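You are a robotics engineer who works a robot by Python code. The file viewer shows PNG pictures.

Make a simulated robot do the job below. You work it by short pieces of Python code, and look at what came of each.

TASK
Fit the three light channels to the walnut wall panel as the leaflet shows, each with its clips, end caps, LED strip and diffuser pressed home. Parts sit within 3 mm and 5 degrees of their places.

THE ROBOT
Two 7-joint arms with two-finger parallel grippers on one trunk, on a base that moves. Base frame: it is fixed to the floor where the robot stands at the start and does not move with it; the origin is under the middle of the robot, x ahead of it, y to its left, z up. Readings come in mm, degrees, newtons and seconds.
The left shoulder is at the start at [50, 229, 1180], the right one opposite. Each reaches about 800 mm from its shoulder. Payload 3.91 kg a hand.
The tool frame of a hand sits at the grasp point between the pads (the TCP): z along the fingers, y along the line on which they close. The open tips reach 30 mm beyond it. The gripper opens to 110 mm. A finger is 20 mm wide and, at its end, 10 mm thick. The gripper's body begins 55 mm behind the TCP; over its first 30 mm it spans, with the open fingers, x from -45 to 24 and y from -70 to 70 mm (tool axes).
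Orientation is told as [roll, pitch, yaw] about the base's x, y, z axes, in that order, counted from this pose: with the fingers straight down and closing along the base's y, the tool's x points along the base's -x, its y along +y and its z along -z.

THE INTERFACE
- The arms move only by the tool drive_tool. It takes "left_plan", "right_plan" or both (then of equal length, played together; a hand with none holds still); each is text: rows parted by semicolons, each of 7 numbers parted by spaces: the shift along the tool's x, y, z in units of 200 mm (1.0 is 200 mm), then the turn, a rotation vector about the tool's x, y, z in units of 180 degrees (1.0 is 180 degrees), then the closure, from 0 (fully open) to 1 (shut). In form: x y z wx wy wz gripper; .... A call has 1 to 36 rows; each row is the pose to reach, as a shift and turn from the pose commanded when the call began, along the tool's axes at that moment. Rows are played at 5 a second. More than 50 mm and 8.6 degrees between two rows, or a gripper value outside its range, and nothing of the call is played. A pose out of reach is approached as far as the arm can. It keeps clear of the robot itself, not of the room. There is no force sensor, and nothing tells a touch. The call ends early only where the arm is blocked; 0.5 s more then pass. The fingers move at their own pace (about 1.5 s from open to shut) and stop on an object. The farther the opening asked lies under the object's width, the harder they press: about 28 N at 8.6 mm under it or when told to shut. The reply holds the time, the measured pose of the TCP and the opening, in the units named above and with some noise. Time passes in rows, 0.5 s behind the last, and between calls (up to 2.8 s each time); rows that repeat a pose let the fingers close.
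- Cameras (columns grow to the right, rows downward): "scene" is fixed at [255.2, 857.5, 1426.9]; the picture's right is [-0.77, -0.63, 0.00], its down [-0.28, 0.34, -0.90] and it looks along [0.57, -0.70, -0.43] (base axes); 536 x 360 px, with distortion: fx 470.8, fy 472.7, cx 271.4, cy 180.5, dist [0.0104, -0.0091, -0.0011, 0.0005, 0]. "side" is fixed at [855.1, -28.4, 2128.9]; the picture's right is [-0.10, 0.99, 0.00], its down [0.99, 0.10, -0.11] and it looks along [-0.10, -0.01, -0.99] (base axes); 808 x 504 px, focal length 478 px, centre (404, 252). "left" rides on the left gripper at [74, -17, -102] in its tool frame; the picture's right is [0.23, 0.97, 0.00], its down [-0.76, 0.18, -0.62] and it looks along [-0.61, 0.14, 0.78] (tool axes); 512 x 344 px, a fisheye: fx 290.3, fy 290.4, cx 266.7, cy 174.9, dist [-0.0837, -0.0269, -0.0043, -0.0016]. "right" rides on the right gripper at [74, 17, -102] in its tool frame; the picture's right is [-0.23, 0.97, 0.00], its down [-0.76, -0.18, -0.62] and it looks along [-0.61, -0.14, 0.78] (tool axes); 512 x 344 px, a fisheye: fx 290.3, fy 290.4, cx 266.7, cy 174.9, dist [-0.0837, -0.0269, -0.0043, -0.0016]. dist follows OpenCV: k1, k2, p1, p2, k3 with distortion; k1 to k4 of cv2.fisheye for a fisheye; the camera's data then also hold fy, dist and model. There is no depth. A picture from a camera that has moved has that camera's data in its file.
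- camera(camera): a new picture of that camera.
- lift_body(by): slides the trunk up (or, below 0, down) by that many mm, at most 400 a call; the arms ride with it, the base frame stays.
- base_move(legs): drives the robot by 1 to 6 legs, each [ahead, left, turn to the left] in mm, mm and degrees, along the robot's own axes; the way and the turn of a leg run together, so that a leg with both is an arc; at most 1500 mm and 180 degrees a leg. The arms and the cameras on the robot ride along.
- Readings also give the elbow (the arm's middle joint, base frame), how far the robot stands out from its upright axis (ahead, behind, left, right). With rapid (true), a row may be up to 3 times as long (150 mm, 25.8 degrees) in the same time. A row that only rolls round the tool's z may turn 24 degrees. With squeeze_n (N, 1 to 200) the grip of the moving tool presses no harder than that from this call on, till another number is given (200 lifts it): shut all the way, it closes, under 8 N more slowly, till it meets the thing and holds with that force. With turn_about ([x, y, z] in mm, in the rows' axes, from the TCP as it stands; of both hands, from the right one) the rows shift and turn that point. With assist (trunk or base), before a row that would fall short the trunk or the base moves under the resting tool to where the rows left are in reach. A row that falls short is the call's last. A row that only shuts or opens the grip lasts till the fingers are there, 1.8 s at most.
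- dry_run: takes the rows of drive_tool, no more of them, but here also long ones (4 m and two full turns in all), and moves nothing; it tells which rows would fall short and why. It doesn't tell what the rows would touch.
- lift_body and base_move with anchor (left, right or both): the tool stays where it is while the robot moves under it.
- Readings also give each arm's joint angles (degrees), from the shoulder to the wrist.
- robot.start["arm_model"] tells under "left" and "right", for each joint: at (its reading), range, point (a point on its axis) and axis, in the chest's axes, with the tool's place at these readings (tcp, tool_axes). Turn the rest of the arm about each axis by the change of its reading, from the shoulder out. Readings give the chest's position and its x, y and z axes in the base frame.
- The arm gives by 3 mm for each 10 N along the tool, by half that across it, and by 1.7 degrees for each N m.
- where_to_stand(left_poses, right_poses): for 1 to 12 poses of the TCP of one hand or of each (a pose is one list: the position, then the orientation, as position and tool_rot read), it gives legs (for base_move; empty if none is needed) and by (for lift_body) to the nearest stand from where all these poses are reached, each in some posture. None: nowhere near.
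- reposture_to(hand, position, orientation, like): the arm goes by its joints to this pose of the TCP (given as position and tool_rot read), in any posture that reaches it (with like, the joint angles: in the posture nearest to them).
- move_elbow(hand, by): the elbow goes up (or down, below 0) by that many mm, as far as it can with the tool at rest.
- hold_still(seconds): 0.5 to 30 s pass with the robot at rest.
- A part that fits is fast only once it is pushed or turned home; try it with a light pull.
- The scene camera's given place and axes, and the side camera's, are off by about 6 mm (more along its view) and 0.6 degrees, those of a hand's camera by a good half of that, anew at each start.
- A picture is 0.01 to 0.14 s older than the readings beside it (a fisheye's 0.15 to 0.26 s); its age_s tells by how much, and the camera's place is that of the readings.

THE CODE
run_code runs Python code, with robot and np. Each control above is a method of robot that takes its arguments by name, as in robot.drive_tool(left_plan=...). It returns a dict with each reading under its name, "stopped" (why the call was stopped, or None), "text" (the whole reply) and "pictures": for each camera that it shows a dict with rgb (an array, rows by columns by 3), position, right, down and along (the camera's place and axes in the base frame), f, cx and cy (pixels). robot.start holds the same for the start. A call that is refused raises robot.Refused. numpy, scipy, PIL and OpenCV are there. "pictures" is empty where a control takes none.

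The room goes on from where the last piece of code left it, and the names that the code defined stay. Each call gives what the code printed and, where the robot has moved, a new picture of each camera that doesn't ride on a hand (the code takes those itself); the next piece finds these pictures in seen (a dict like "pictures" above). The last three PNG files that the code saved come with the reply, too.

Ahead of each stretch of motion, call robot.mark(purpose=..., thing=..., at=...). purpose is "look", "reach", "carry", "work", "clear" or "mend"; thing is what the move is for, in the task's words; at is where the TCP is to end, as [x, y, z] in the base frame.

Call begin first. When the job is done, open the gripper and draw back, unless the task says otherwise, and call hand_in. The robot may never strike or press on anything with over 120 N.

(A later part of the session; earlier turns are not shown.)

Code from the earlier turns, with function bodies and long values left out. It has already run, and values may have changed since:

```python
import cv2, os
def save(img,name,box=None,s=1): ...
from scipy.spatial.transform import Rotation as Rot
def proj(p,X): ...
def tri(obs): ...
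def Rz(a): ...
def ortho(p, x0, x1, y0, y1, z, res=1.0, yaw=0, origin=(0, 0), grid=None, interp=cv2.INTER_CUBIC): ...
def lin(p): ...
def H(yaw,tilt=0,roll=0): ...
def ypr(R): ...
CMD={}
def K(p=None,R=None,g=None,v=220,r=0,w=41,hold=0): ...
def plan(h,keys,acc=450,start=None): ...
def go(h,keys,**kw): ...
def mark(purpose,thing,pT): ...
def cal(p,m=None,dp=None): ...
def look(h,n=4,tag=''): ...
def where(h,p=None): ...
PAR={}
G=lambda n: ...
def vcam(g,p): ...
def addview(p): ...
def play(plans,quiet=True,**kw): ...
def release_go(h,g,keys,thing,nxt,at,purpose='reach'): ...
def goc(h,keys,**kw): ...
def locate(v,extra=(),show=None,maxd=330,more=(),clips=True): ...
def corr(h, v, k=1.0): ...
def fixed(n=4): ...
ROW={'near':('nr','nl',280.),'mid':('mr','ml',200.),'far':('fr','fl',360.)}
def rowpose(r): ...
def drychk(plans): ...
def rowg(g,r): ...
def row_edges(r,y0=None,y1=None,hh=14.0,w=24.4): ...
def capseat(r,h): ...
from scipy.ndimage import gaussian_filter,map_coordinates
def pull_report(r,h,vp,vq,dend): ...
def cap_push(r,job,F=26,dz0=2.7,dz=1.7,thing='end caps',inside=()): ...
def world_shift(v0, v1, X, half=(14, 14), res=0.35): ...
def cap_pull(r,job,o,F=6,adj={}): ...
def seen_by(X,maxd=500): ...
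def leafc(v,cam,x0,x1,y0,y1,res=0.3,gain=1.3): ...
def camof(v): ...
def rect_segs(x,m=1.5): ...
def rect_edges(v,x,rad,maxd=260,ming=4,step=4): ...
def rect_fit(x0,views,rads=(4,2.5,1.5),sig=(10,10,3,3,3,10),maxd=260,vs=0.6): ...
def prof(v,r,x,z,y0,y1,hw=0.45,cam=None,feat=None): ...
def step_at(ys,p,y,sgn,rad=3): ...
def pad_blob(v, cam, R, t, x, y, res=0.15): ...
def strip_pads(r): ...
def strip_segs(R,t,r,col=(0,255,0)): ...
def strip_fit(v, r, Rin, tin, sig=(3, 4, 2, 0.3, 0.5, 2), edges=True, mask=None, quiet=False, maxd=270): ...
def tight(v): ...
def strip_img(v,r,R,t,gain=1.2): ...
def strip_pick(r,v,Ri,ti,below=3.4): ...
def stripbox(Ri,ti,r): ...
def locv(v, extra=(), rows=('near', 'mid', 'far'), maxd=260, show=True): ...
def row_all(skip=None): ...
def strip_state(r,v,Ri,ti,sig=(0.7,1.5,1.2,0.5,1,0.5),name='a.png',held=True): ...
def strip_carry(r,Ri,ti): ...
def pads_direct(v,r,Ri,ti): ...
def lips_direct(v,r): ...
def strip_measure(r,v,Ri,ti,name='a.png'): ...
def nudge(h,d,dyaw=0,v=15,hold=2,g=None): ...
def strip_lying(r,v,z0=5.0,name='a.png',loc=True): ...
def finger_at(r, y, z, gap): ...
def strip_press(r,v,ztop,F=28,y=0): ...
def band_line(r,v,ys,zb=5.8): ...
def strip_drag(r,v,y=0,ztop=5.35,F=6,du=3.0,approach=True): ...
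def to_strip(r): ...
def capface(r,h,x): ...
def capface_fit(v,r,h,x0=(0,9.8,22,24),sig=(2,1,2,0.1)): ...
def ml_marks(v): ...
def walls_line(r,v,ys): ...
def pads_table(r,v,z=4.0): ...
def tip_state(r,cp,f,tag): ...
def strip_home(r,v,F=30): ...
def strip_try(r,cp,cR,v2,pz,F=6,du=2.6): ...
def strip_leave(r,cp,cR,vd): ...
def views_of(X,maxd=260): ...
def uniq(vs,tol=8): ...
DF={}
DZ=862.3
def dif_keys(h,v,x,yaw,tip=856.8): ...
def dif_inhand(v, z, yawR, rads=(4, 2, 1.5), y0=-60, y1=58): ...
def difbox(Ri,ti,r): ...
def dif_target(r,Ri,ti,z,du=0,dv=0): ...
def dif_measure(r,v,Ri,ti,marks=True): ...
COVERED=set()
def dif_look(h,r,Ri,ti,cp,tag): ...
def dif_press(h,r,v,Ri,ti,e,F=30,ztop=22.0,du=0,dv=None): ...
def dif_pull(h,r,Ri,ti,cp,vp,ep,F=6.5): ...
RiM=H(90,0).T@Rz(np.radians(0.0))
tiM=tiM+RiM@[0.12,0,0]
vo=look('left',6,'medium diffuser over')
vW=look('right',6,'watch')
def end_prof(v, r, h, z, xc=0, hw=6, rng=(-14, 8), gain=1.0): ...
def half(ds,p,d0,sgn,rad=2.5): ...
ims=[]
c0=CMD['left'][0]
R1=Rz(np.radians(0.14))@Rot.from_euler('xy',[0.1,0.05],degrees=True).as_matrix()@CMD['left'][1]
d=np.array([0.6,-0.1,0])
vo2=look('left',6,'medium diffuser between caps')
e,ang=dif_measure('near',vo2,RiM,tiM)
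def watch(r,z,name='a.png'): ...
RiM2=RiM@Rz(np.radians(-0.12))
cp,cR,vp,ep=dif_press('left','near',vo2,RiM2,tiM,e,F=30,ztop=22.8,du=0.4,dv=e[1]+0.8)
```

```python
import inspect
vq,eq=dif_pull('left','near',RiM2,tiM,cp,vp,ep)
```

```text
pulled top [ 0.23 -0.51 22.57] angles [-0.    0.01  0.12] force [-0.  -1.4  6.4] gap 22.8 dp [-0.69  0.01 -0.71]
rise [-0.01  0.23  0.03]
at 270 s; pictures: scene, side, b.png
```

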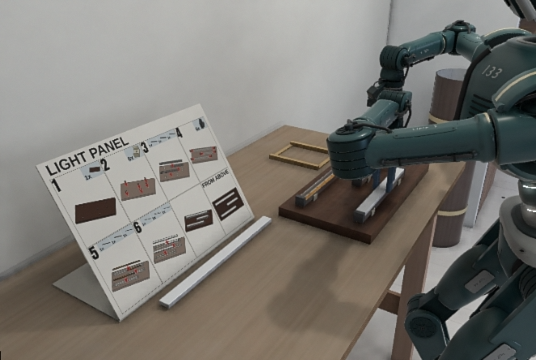

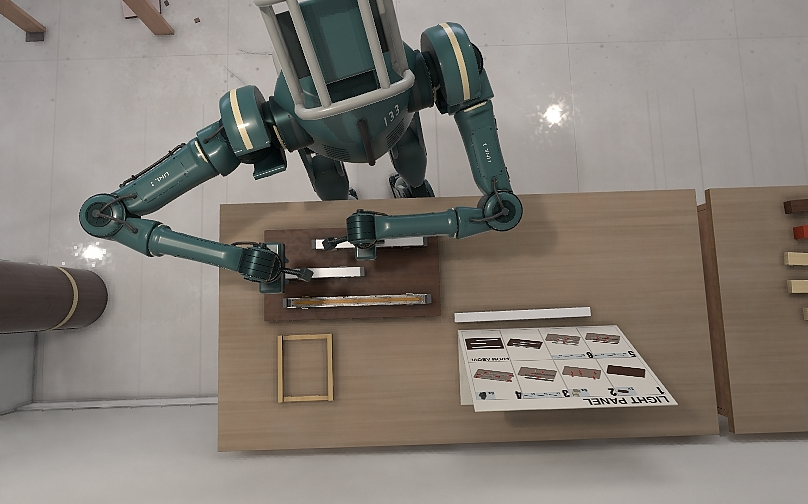

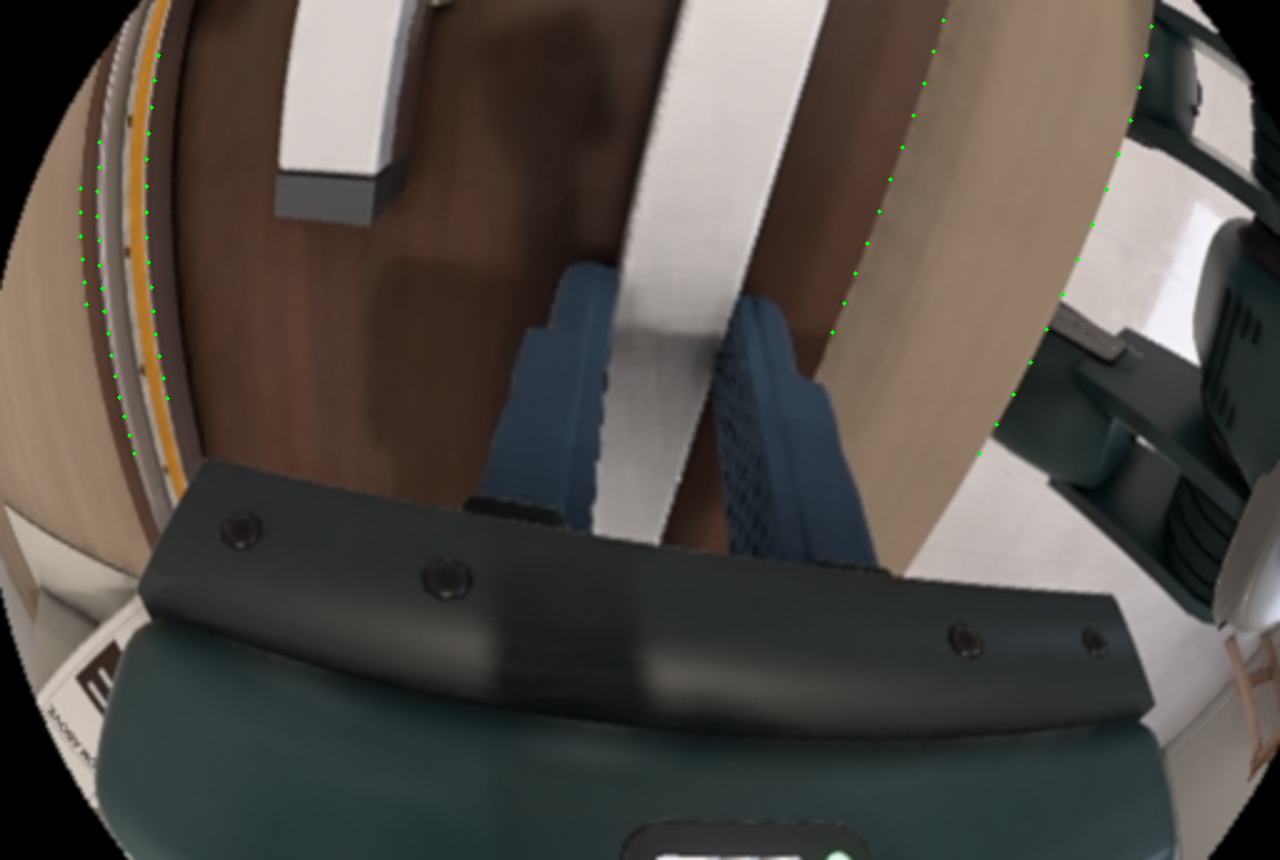

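```python
COVERED.add('near')
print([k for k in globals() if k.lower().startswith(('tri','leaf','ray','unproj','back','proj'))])
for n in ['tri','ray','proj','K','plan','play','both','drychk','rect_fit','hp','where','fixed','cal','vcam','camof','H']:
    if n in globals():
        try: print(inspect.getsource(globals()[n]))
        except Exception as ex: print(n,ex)
```

```text
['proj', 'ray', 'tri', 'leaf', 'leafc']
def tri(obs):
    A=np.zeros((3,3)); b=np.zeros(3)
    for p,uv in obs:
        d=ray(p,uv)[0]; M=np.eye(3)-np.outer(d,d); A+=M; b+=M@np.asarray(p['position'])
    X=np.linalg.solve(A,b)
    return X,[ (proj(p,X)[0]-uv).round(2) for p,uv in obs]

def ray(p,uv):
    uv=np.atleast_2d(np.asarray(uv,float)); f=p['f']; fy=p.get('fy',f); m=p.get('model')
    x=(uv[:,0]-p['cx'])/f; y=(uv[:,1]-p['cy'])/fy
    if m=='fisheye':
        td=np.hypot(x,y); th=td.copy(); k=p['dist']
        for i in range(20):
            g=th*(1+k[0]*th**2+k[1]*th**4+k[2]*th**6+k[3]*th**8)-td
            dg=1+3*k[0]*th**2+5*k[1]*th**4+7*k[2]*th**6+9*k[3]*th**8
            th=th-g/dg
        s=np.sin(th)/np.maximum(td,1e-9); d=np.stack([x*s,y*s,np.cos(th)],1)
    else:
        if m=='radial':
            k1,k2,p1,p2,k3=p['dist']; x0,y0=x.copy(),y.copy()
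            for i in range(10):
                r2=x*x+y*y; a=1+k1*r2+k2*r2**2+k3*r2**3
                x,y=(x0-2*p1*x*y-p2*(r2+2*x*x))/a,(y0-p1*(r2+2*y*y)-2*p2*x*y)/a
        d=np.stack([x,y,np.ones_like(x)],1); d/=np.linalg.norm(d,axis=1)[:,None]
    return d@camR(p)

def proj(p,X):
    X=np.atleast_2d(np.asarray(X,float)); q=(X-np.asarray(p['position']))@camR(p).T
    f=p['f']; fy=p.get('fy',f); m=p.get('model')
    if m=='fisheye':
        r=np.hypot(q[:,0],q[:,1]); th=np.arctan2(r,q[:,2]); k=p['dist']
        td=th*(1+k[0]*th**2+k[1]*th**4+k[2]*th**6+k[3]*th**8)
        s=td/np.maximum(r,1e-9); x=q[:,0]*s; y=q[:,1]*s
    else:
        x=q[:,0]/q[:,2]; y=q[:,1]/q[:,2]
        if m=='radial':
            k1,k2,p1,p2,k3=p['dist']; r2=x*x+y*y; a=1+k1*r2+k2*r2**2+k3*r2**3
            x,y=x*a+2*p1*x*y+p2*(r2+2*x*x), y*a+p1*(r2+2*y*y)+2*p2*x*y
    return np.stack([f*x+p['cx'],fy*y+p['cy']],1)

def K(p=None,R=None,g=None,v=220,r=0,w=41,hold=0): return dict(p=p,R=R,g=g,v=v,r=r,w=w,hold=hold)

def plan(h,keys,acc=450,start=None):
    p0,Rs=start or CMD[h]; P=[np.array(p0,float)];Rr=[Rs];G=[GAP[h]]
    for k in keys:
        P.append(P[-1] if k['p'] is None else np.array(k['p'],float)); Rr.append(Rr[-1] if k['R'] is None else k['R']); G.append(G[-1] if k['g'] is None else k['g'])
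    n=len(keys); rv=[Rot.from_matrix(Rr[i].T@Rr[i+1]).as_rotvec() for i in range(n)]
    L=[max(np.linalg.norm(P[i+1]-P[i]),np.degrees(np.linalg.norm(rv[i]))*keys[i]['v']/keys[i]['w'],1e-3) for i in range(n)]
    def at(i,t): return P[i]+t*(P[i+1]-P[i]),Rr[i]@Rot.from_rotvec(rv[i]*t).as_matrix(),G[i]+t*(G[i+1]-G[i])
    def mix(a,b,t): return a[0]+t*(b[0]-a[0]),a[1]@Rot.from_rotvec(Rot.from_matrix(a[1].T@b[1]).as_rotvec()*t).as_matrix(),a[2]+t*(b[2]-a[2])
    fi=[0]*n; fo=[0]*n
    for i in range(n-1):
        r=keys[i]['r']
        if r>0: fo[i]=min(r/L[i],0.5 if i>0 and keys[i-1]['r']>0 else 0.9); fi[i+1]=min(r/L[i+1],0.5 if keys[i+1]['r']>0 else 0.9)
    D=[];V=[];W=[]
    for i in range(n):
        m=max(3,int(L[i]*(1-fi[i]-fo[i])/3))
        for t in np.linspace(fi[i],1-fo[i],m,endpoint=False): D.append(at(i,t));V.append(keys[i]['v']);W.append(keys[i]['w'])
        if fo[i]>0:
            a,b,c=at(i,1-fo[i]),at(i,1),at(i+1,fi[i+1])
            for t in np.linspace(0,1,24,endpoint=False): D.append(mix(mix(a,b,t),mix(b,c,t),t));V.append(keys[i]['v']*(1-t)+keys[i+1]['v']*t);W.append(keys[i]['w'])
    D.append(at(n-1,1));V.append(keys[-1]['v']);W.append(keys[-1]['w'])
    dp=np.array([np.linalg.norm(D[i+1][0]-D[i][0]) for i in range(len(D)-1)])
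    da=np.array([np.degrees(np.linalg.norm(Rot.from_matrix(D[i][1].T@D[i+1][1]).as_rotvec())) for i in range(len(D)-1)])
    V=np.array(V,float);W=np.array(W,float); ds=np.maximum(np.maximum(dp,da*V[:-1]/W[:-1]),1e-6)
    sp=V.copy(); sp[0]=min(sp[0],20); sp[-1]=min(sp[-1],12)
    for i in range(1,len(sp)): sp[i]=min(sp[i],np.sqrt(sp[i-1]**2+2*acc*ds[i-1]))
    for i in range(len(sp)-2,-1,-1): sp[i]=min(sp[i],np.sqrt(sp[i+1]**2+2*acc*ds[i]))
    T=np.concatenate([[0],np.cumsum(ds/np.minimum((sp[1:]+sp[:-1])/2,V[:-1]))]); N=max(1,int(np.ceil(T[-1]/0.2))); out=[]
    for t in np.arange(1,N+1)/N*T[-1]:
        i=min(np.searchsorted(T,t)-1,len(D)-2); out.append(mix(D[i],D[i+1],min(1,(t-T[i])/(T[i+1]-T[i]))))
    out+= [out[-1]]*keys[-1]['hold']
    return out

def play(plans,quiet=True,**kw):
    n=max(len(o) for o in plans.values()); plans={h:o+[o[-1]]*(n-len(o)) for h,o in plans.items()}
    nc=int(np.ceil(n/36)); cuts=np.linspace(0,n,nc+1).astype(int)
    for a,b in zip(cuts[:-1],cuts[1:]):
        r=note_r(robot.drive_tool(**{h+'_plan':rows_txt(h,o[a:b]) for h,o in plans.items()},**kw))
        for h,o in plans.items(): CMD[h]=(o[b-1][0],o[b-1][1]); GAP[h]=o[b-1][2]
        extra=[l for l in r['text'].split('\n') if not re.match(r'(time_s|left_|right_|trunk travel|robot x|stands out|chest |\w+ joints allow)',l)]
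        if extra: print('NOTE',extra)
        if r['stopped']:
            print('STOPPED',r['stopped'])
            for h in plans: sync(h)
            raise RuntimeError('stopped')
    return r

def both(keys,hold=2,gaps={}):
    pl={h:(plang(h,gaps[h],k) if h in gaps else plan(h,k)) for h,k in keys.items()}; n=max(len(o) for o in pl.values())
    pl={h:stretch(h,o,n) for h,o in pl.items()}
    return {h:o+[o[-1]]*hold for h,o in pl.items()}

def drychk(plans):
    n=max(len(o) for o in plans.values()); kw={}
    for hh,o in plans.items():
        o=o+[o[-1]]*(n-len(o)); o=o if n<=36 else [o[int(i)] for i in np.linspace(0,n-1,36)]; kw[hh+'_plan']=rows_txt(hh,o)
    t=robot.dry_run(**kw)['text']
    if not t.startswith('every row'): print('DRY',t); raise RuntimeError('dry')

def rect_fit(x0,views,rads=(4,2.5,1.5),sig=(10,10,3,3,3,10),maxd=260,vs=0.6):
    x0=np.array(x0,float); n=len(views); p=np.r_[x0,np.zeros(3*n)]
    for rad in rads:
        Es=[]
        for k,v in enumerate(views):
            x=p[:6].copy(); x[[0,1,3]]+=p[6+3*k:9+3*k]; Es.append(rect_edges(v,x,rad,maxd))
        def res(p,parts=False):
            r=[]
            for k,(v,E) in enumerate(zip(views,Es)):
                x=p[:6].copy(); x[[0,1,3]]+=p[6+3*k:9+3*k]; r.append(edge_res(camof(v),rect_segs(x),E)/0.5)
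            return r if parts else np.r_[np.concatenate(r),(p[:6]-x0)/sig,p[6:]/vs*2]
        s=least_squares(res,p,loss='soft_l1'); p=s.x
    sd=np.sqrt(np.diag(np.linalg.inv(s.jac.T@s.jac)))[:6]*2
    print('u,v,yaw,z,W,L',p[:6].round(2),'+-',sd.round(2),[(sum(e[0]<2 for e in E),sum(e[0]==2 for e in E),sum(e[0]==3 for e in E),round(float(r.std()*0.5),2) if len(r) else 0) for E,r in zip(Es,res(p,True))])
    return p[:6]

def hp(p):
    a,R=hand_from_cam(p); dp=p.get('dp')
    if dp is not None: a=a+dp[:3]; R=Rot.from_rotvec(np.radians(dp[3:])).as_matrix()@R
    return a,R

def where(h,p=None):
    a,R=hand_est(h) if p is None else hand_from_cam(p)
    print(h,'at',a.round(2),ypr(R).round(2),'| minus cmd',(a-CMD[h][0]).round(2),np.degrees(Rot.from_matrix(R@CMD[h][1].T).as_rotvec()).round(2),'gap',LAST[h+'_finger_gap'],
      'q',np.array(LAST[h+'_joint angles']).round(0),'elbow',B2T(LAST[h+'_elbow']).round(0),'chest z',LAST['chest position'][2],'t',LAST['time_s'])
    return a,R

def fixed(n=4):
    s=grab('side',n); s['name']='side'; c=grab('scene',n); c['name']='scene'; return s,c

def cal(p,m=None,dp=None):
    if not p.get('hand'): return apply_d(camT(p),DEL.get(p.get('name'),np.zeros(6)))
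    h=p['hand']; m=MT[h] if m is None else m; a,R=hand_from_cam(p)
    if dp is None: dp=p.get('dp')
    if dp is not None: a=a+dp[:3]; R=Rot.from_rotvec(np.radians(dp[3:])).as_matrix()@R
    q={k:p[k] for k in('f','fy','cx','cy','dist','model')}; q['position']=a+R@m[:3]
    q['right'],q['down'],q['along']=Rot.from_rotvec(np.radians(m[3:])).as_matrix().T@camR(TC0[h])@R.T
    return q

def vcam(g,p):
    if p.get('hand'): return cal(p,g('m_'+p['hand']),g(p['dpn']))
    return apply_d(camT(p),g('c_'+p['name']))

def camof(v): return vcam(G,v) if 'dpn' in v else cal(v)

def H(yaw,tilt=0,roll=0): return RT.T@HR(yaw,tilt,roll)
at 270 s; pictures: none, as the robot has not moved
```

```python
s,c=fixed(4)
cs,cc=cal(s),cal(c)
for nm,a,b in [('top R',(474,411),(199,104)),('top L',(678,404),(35,166)),('bot R',(463,330),(255,223)),('bot L',(618,324),(119,321))]:
    X,e=tri([(cs,np.array(a,float)),(cc,np.array(b,float))]); print(nm,X.round(1),e)
where('left'); where('right')
print(RiM2.round(3),tiM)
```

```text
top R [1072.5   -5.8 1111.4] [array([-0.3 , -0.39]), array([-0.41, -0.09])]
top L [1074.4  415.6 1113.2] [array([-1.02, -0.7 ]), array([-1.37, -0.46])]
bot R [917.3   9.1 846.3] [array([-1.41, -2.16]), array([-2.78, -0.31])]
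bot L [922.2 419.5 857.2] [array([-0.47, -0.44]), array([-0.91, -0.14])]
left at [ 684.18 -227.16  927.06] [89.63  0.01 -0.01] | minus cmd [ 0.29  0.02 -2.1 ] [-0.18 -0.07 -0.13] gap 22.8 q [  76.    3.  -91.  108. -104.   92.   -2.] elbow [ 655.   74. 1111.] chest z 1184.0 t 269.6
right at [ 755.31 -431.34  989.85] [-90.65   0.02   0.14] | minus cmd [-0.69  1.66 -1.15] [-0.02 -0.14 -0.05] gap 39.3 q [ 104.   78. -106.  136.  -90.   86.  -15.] elbow [ 654. -714. 1196.] chest z 1184.0 t 269.6
[[ 0. -1.  0.]
 [-1. -0.  0.]
 [ 0.  0. -1.]] [-0.87 -0.12 24.7 ]
at 270 s; pictures: none, as the robot has not moved
```

```python
p0=CMD['left'][0]; x=DF['far']
hov=np.array([x[0]-1.0,x[1],932.0])
keys=[K(p0+[0,0,40],None,g=38,v=110,r=18),K(np.array([hov[0]-22,hov[1]-35,968]),H(90,0),g=40,v=240,r=35),K(hov,None,g=40,v=120,hold=2)]
release_go('left',34,keys,'diffuser','diffuser',[x[0],x[1],886.8])
v=look('left',6,'long diffuser hover'); where('left',v)
xL=rect_fit(DF['far'],[v],sig=(5,0.01,2,0.3,1,0.01),vs=0.01)
save(cv2.resize(v['rgb'],None,fx=2.5,fy=2.5,interpolation=cv2.INTER_CUBIC),'b.png')
```

```text
left at [886.88 169.99 930.38] [90.07 -0.19 -0.05] | minus cmd [ 0.38  1.15 -1.62] [-0.19 -0.05  0.07] gap 39.4 q [ 81.  30. -84.  56. -98.  87. -80.] elbow [ 588.  199. 1141.] chest z 1182.8 t 273.5
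u,v,yaw,z,W,L [888.23 168.85   0.09 861.62  23.94 357.05] +- [0.1  0.02 0.11 0.6  0.18 0.02] [(82, 0, 0, 0.21)]
at 274 s; pictures: scene, side, b.png
```

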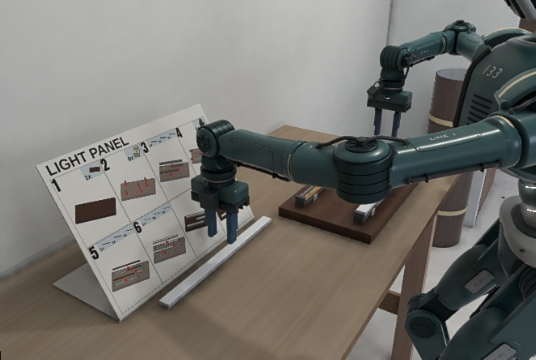

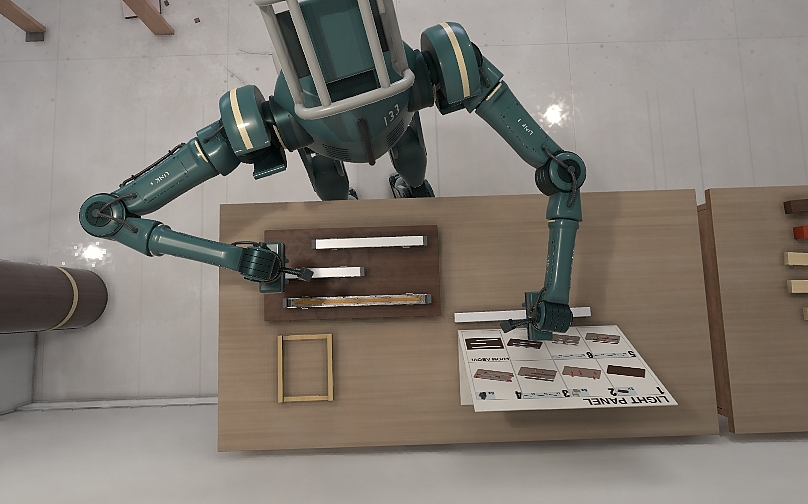

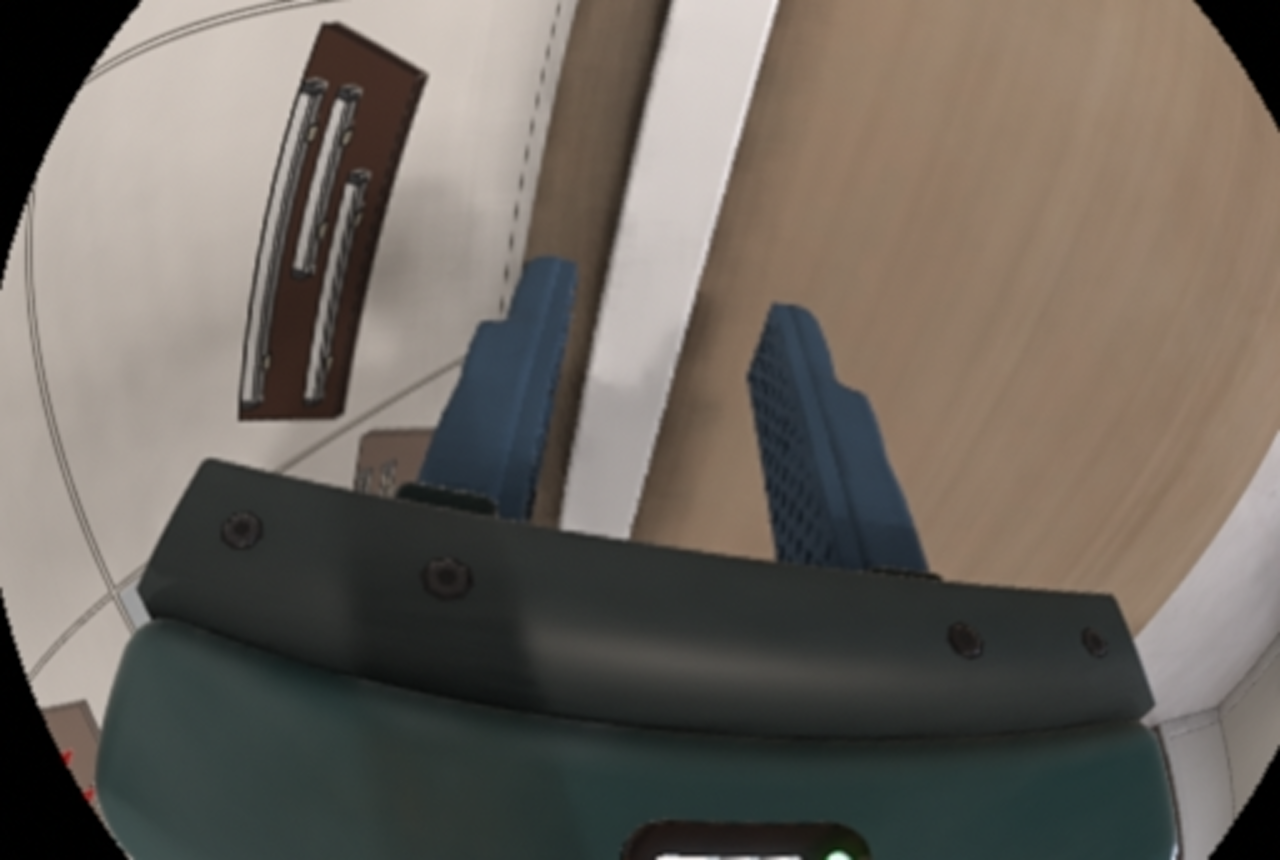

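```python
keys,g=dif_keys('left',v,xL,xL[2]+90)
mark('reach','diffuser',g)
out=plan('left',keys); out=out+[(out[-1][0],out[-1][1],12.0)]
drychk({'left':out}); play({'left':out})
vg=look('left',6,'long diffuser gripped'); a,R=where('left',vg)
tiL=R.T@(np.array([xL[0],xL[1],DZ])-a); print('ti',tiL.round(2))
xi=dif_inhand(vg,tiL[2],90)
save(cv2.resize(vg['rgb'],None,fx=2.5,fy=2.5,interpolation=cv2.INTER_CUBIC),'b.png')
```

```text
left at [888.83 168.02 887.95] [90.01  0.04  0.13] | minus cmd [ 0.98  0.32 -0.48] [-0.14  0.08 -0.  ] gap 23.0 q [ 77.  28. -85.  52. -99.  82. -82.] elbow [ 594.  192. 1122.] chest z 1182.8 t 275.3
ti [-0.81  0.54 25.65]
long diffuser gripped dx,yaw,W [ 0.31  0.23 23.9 ] [28, 51] 0.18
at 275 s; pictures: scene, side, b.png
```

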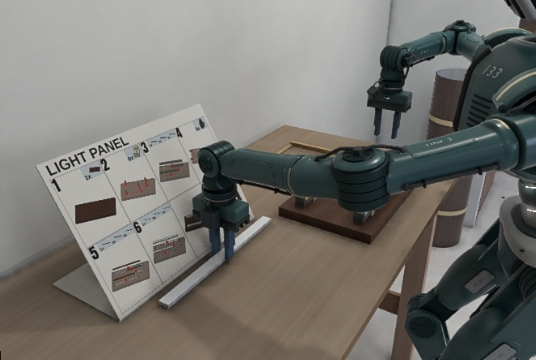

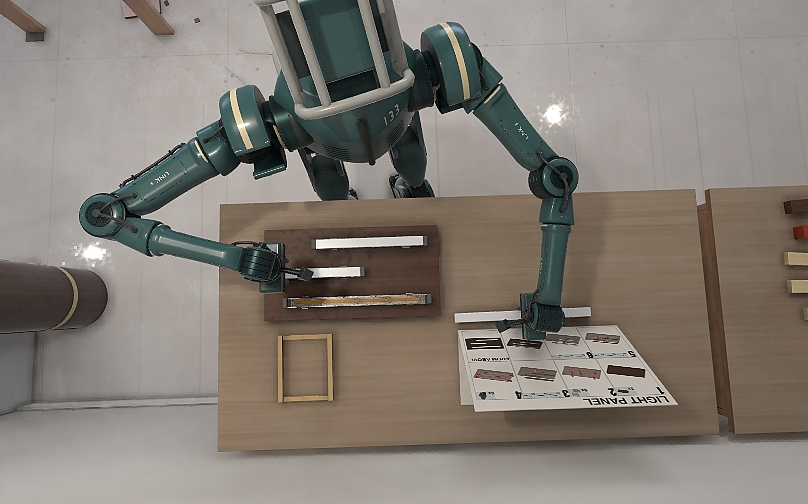

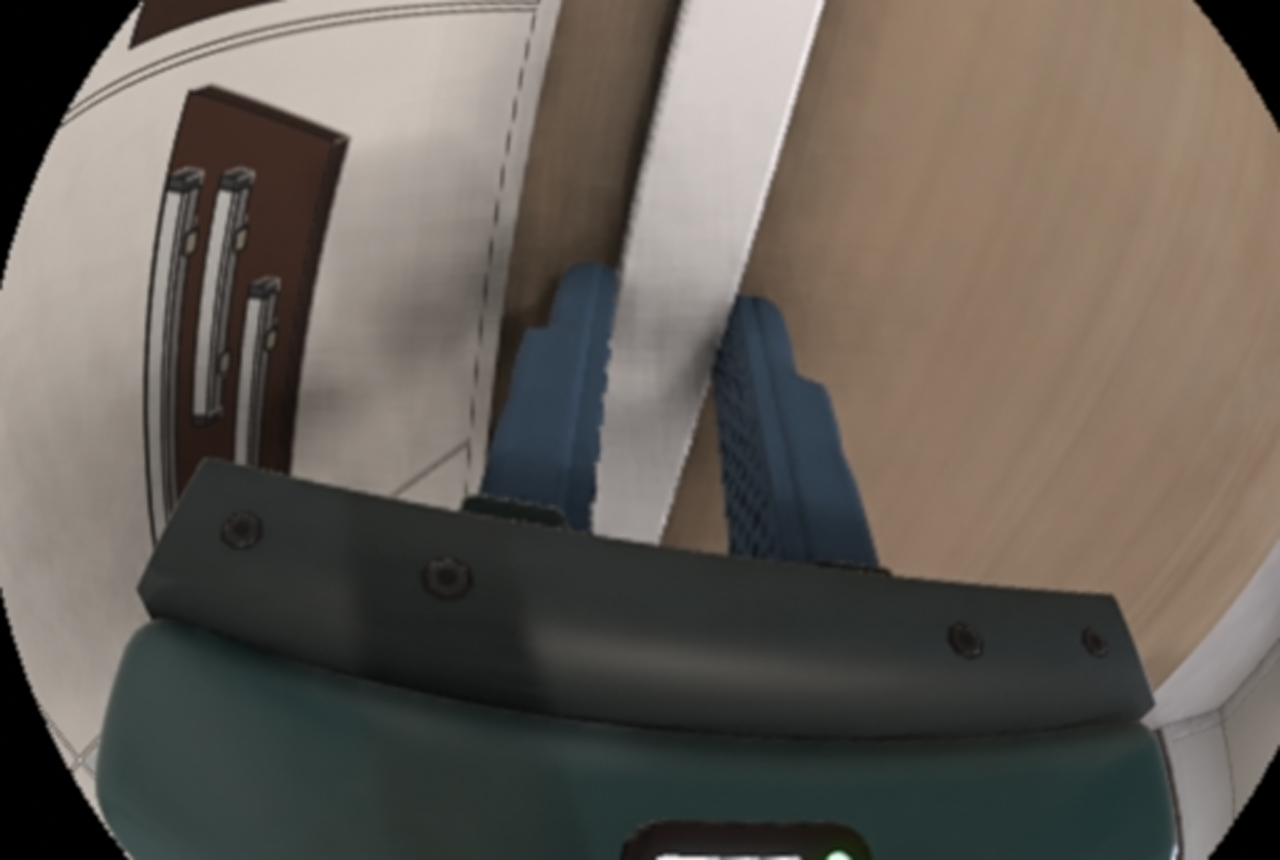

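```python
tiL=np.array([-0.8,0.15,25.2]); RiL=H(90,0).T
p,R=dif_target('far',RiL,tiL,38.5); print(p.round(2),ypr(R).round(2))
cp,cR=corr('left',vg,0.5)
p0=CMD['left'][0]
keys=[K(p0+[-6,0,66],None,v=110,r=22),K(np.array([p[0]+2,p[1]+30,956]),cR(R),v=200,r=25),K(cp(p),None,v=70,hold=3)]
mark('carry','diffuser',dif_target('far',RiL,tiL,23)[0])
goc('left',keys)
v=look('left',6,'long diffuser above far'); where('left',v)
xi=dif_inhand(v,tiL[2],90)
e,ang=dif_measure('far',v,RiL,tiL)
w=watch('far',e[2])
```

```text
[ 833.55 -262.69  942.76] [89.41 -0.    0.  ]
left at [ 832.47 -261.34  943.22] [89.61 -0.11 -0.25] | minus cmd [-0.58  1.51  0.22] [-0.18 -0.21  0.21] gap 23.0 q [  80.  -12.  -87.   66. -100.   90.  -29.] elbow [ 672.   -9. 1138.] chest z 1182.8 t 279.2
long diffuser above far dx,yaw,W [ 0.32  0.18 23.81] [28, 51] 0.22
dp95 [0. 0. 0. 0. 0. 0.] +- [0.6  0.6  0.6  0.06 0.06 0.06]
  pts [] edges []
  lips dp95 [ 0.32  0.55  0.1   0.01 -0.01  0.02] +- [0.57 0.23 0.58 0.06 0.06 0.06] [('ml', 1, -0.4, 18.5)]
diffuser top in row frame [-0.66  1.86 39.05] angles [-0.1  -0.26  0.22] tips z 34.25
bar end 2.11 cap back -10.81
at 279 s; pictures: scene, side, b.png, a.png
```

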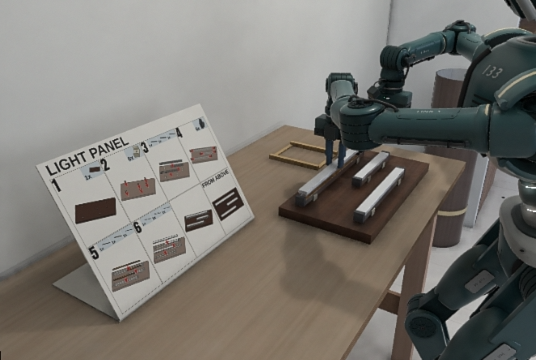

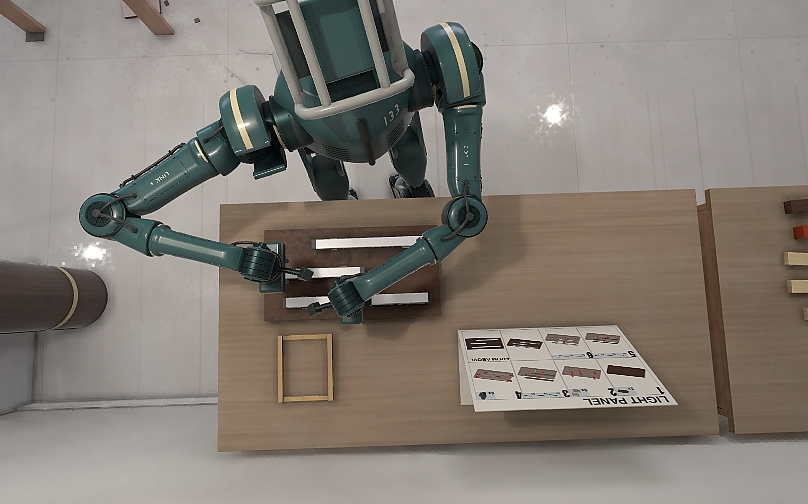

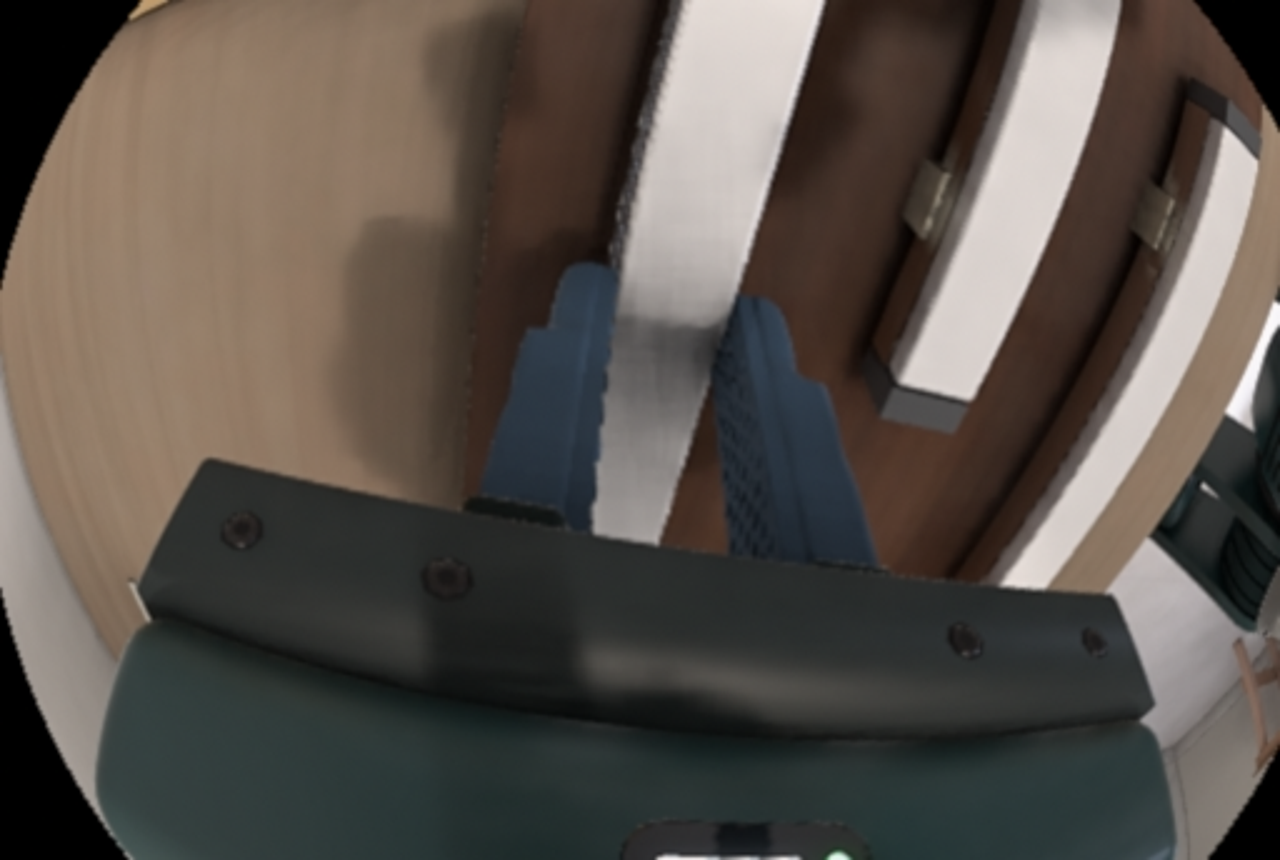

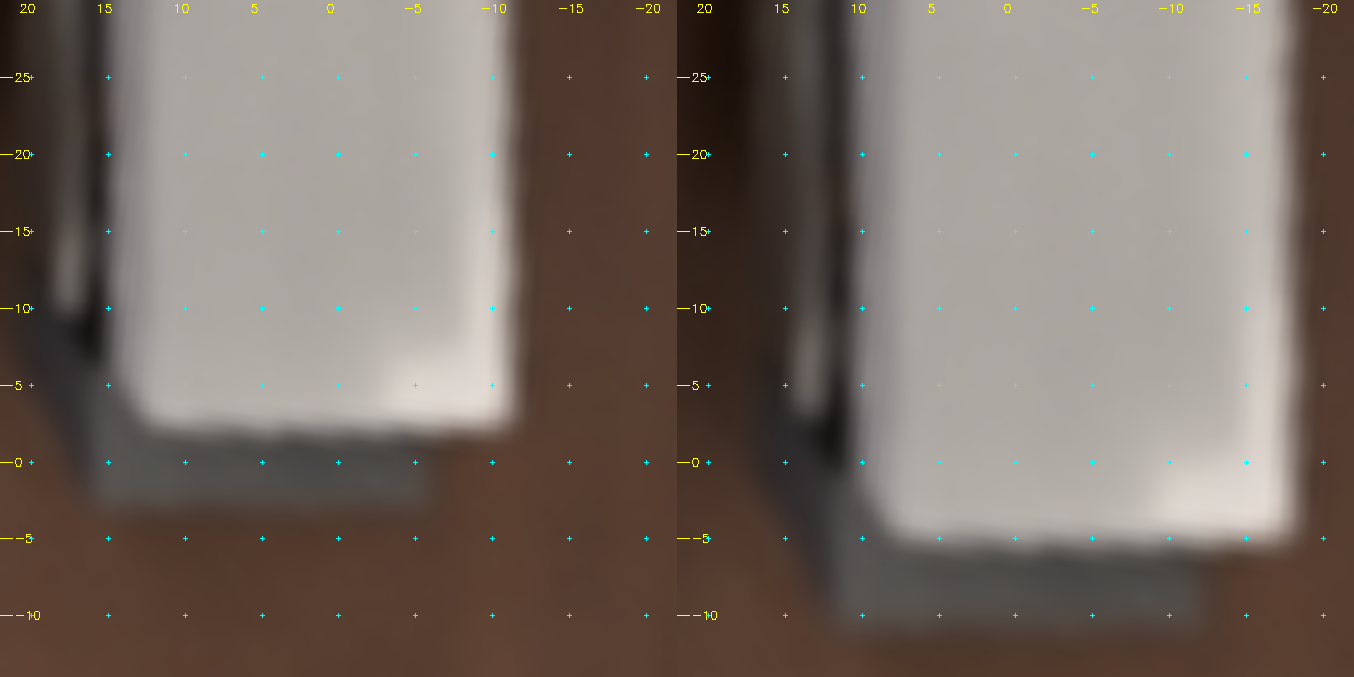

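```python
save(cv2.resize(w['rgb'],None,fx=2.5,fy=2.5,interpolation=cv2.INTER_CUBIC),'a.png')
```

```text
at 279 s; pictures: a.png
```

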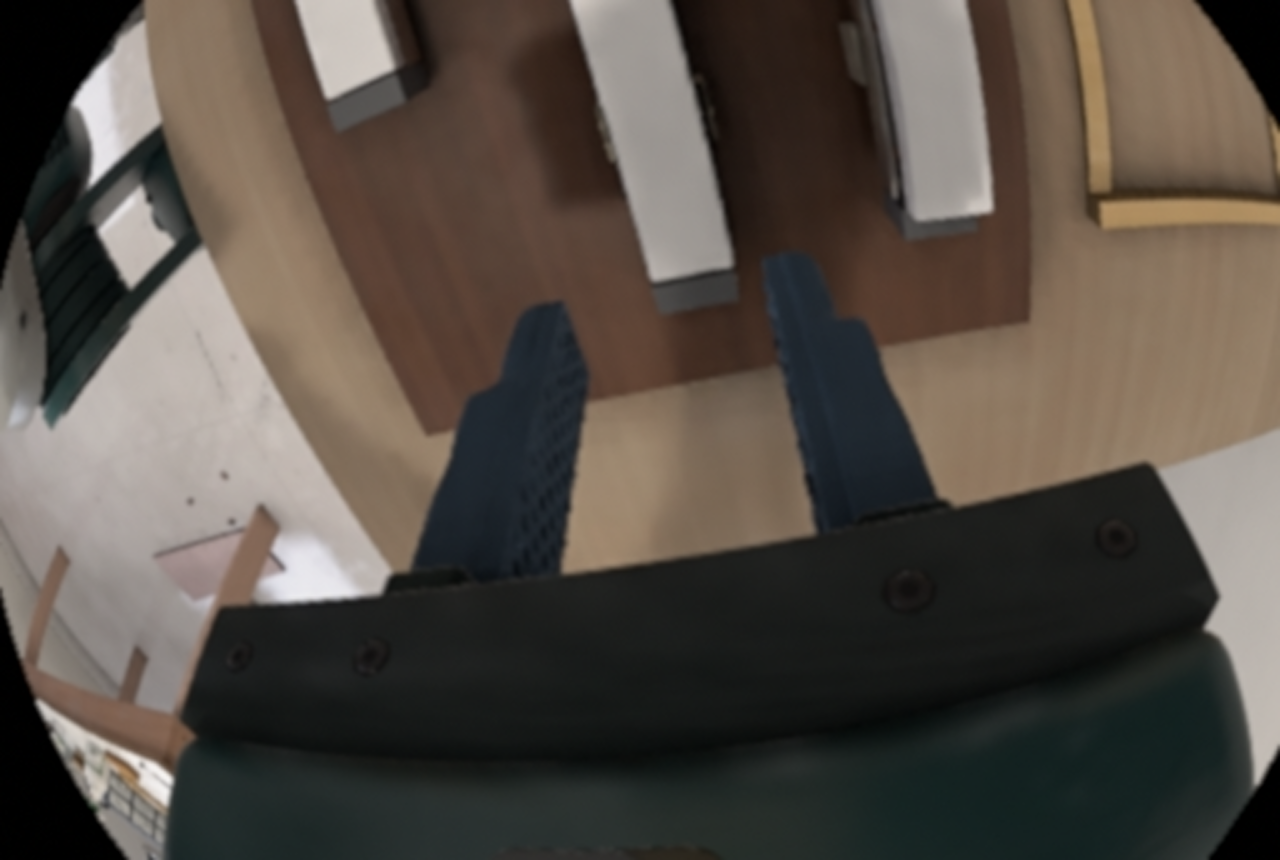

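```python
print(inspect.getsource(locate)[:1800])
def lat_prof(v,cam,r,z,y0,y1,xr=(-22,22),res=0.1):
    Rw,tw=rowpose(r); xs=np.arange(xr[0],xr[1],res); g=lin(v).astype(float).mean(2)
    return xs,np.mean([map_coordinates(g,proj(cam,np.stack([xs,np.full_like(xs,y),np.full_like(xs,z)],1)@Rw.T+tw)[:,::-1].T,order=3,mode='nearest') for y in np.arange(y0,y1+.1,1.0)],0)
from scipy.ndimage import gaussian_filter1d
def edges_of(xs,p,thr=3):
    d=gaussian_filter1d(p,3,order=1)/(xs[1]-xs[0]); a=np.abs(d); return [(round(float(xs[i]),2),round(float(d[i]),1)) for i in range(5,len(a)-5) if a[i]>thr and a[i]==a[i-5:i+6].max()]
camL=vcam(G,v); camW=vcam(G,w)
print('L cam',camL['position'].round(1),'W cam',camW['position'].round(1))
print('left view mid dif'); 
for y in (20,50,80): print(y,edges_of(*lat_prof(v,camL,'mid',22.8,y-8,y+8),thr=8))
print('left view near dif')
for y in (-110,-70,-30): print(y,edges_of(*lat_prof(v,camL,'near',22.8,y-8,y+8),thr=8))
print('right view mid dif')
for y in (-85,-60,-25): print(y,edges_of(*lat_prof(w,camW,'mid',22.8,y-8,y+8),thr=8))
print('right view held bar')
for y in (-165,-140,-115,-95): print(y,edges_of(*lat_prof(w,camW,'far',e[2],y-8,y+8),thr=5))
print('right view cap',edges_of(*lat_prof(w,camW,'far',23.0,-189,-187),thr=3))
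print('left view held bar')
for y in (-75,-50,-25,25): print(y,edges_of(*lat_prof(v,camL,'far',e[2],y-8,y+8),thr=8))
```

```text
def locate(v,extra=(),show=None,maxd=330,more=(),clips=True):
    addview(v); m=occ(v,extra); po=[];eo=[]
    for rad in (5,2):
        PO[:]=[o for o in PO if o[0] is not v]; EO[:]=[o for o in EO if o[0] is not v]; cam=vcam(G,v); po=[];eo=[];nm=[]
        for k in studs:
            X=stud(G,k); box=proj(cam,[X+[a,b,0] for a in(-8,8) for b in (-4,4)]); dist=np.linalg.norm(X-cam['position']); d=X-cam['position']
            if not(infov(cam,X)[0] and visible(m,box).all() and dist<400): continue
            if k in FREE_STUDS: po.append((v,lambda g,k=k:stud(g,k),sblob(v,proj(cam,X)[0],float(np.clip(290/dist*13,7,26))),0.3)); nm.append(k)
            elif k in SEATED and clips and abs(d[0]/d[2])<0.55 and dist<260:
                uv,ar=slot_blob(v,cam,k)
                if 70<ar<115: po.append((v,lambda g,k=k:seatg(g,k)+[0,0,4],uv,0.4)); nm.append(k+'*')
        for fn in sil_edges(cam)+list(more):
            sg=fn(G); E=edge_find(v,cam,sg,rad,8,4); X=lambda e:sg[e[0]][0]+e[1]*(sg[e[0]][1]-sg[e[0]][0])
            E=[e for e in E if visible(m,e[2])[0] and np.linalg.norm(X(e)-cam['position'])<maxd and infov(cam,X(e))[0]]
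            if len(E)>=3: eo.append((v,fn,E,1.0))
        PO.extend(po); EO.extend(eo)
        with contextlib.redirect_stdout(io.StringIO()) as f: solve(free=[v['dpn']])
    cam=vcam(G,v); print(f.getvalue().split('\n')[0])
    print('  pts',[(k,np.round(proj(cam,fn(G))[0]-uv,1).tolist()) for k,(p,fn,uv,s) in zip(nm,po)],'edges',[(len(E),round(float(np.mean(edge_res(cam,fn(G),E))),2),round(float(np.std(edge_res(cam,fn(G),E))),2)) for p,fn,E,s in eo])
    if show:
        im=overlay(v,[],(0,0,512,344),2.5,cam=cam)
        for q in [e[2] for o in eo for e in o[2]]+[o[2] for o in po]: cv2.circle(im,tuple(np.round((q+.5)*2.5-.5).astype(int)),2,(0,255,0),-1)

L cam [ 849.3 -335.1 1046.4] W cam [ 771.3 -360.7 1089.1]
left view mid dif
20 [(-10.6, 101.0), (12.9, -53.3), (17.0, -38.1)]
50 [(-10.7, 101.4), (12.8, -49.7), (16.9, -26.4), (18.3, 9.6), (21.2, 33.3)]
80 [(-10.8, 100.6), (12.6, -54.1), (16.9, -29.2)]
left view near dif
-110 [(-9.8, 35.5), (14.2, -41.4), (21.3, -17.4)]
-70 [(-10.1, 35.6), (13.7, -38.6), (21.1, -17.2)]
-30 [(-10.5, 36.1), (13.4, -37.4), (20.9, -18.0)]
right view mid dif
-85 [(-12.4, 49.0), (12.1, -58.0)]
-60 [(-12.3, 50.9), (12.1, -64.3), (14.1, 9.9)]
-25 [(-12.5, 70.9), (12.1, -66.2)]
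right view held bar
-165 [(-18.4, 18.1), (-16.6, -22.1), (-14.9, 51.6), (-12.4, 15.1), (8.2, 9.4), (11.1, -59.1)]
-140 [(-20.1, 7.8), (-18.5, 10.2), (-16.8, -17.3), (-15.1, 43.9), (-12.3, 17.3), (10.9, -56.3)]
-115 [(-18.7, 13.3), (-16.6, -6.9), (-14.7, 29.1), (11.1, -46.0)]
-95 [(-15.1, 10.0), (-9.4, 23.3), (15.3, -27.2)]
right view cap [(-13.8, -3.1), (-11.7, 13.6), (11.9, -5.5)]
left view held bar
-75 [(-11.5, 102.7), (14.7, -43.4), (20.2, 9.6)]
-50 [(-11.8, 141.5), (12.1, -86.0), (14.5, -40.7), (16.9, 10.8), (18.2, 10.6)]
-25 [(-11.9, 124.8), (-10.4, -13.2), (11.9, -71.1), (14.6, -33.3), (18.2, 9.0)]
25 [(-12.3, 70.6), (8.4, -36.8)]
at 279 s; pictures: none, as the robot has not moved
```

```python
s2,c2=fixed(16); cs=cal(s2); print(cs['position'].round(0))
def cen(v,cam,r,z,y0,y1,W=24):
    xs,p=lat_prof(v,cam,r,z,y0,y1,xr=(-24,24)); d=gaussian_filter1d(p,5,order=1)
    out=[]
    for sg,x0 in ((1,-W/2),(-1,W/2)):
        m=np.abs(xs-x0)<4; q=np.maximum(sg*d[m]-0.5*(sg*d[m]).max(),0); out.append((q*xs[m]).sum()/q.sum())
    return round((out[0]+out[1])/2,2),round(out[1]-out[0],2)
for y in (-160,-135,70,100,130,160): print('far',y,cen(s2,cs,'far',e[2],y-14,y+14))
for y in (-10,20,50,80): print('mid',y,cen(s2,cs,'mid',22.8,y-14,y+14))
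for y in (-120,-90,-60,-30,0,30,60): print('near',y,cen(s2,cs,'near',22.8,y-14,y+14))
# far channel's caps in the earlier overhead picture
for y in (-185,185): print('cap',y,cen(s,cal(s),'far',23,y-2,y+2))
Rw,tw=rowpose('far')
save(np.vstack([ortho(dict(cs,flt=q['flt']),-40,40,-210,210,tw[2]+z,0.3,yaw=np.arctan2(Rw[1,0],Rw[0,0]),origin=tw[:2],grid=20) for q,z in ((s,14),(s2,e[2]))]),'a.png')
```

```text
[ 843. -141. 2130.]
far -160 (np.float64(-0.02), np.float64(24.72))
far -135 (np.float64(-0.86), np.float64(24.96))
far 70 (np.float64(-1.51), np.float64(26.28))
far 100 (np.float64(-2.49), np.float64(23.28))
far 130 (np.float64(-2.32), np.float64(25.68))
far 160 (np.float64(-3.07), np.float64(23.41))
mid -10 (np.float64(0.39), np.float64(25.01))
mid 20 (np.float64(0.18), np.float64(23.35))
mid 50 (np.float64(-0.49), np.float64(20.78))
mid 80 (np.float64(-1.74), np.float64(20.55))
near -120 (np.float64(1.3), np.float64(24.2))
near -90 (np.float64(0.76), np.float64(23.6))
near -60 (np.float64(1.06), np.float64(24.15))
near -30 (np.float64(0.32), np.float64(23.69))
near 0 (np.float64(0.79), np.float64(23.74))
near 30 (np.float64(0.38), np.float64(24.93))
near 60 (np.float64(0.29), np.float64(23.77))
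cap -185 (np.float64(0.28), np.float64(24.7))
cap 185 (np.float64(0.03), np.float64(23.22))
at 279 s; pictures: a.png
```

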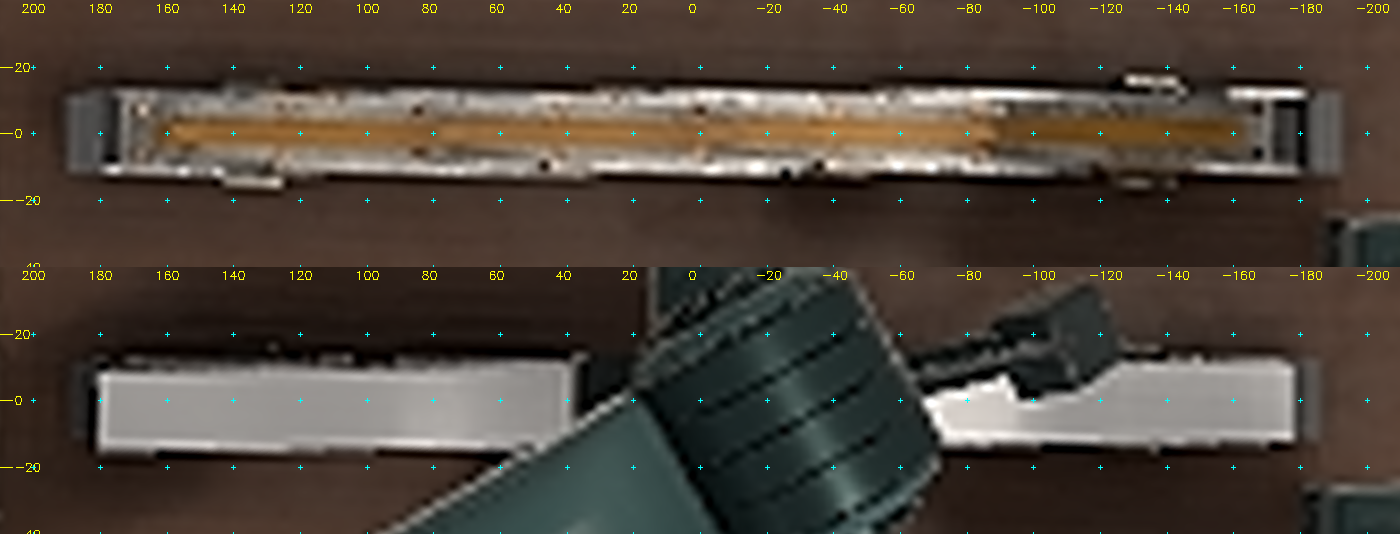

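```python
def dif_edges(r):
    L=ROW[r][2]
    def fn(g):
        R,t=rowg(g,r); return [(R@np.array([x,-L/2+4,22.8])+t,R@np.array([x,L/2-4,22.8])+t) for x in (-12.15,11.9)]
    return fn
def dif_measure(r,v,Ri,ti,marks=True):
    hb=difbox(Ri,ti,r); addview(v); PAR[v['dpn']][2]=np.array([1,1,1,.1,.1,.1])
    locate(v,hb,clips=False,more=[dif_edges(x) for x in ROW if x!=r],maxd=280,show='b.png'); a,R=locv(v,hb); Rw,tw=rowpose(r)
    e=Rw.T@(a+R@ti-tw); ang=np.degrees(Rot.from_matrix(Rw.T@R@Ri).as_rotvec()); print('diffuser top in row frame',e.round(2),'angles',ang.round(2),'tips z',round((a+30*R[:,2]-tw)[2],2)); return e,ang
RiL=H(90,0).T@Rz(np.radians(0.18)); tiL=np.array([-0.8,-0.25,25.2])
e,ang=dif_measure('far',v,RiL,tiL)
camL=vcam(G,v)
for y in (20,50,80): print(y,edges_of(*lat_prof(v,camL,'mid',22.8,y-8,y+8),thr=20))
for y in (-110,-70,-30): print(y,edges_of(*lat_prof(v,camL,'near',22.8,y-8,y+8),thr=20))
for y in (-50,-25): print(y,edges_of(*lat_prof(v,camL,'far',e[2],y-8,y+8),thr=30))
def lon_prof(v,cam,r,z,y0,y1,xc=0,hw=6):
    Rw,tw=rowpose(r); ys=np.arange(y0,y1,0.1); g=lin(v).astype(float).mean(2)
    return ys,np.mean([map_coordinates(g,proj(cam,np.stack([np.full_like(ys,xc+x),ys,np.full_like(ys,z)],1)@Rw.T+tw)[:,::-1].T,order=3,mode='nearest') for x in np.arange(-hw,hw+.1,1)],0)
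print('side bar ends',edges_of(*lon_prof(s2,cs,'far',39.2,-200,-165),thr=3),edges_of(*lon_prof(s2,cs,'far',39.2,165,200,-2),thr=3))
print('side caps',edges_of(*lon_prof(s,cal(s),'far',23,-200,-165),thr=3),edges_of(*lon_prof(s,cal(s),'far',23,165,200),thr=3))
print('left view mid end',edges_of(*lon_prof(v,camL,'mid',22.8,90,120),thr=5))
```

```text
dp95 [-0.04  0.    1.11 -0.08  0.01 -0.06] +- [0.33 1.   0.5  0.09 0.09 0.09]
  pts [] edges [(9, 0.35, 0.12), (41, -0.06, 0.29), (32, -0.03, 0.36)]
  lips dp95 [ 0.01  0.29  1.27 -0.08 -0.01 -0.02] +- [0.33 0.25 0.49 0.09 0.09 0.08] [('nr', 1, 0.23, 18.2), ('ml', 1, -0.22, 18.8)]
diffuser top in row frame [-0.56  1.55 40.22] angles [-0.19 -0.26  0.36] tips z 35.42
20 [(-11.8, 100.3), (11.9, -53.0), (16.0, -37.7)]
50 [(-11.9, 100.7), (11.8, -49.4), (16.0, -26.2), (20.3, 33.2)]
80 [(-11.9, 100.2), (11.7, -53.8), (16.0, -29.2)]
-110 [(-11.7, 35.2), (12.5, -41.1)]
-70 [(-11.9, 35.3), (12.1, -38.3)]
-30 [(-12.2, 36.0), (11.9, -37.3)]
-50 [(-12.1, 141.4), (11.8, -85.9), (14.2, -40.5)]
-25 [(-12.2, 124.5), (11.6, -71.3), (14.3, -33.7)]
side bar ends [(-190.5, -3.2), (-185.6, 8.8), (-181.3, -18.6), (-178.0, 52.2), (-174.7, -10.5)] [(174.7, -5.1), (177.4, 24.4), (180.6, -79.1), (183.8, 24.7), (189.9, -3.4), (193.3, 4.3)]
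side caps [(-194.3, -3.1), (-189.9, 13.9), (-186.9, -4.5), (-184.5, 3.9), (-180.0, -30.0), (-176.7, 26.1), (-173.1, -12.7), (-169.5, 32.8), (-166.5, -21.9)] [(165.5, 7.5), (168.1, -13.8), (170.8, 20.8), (173.8, -35.0), (178.3, 14.3), (182.5, -4.0), (185.8, 5.6), (189.3, -16.6), (193.9, 4.8)]
left view mid end [(99.8, -94.0), (101.6, 23.7), (111.1, -11.9)]
at 279 s; pictures: b.png
```

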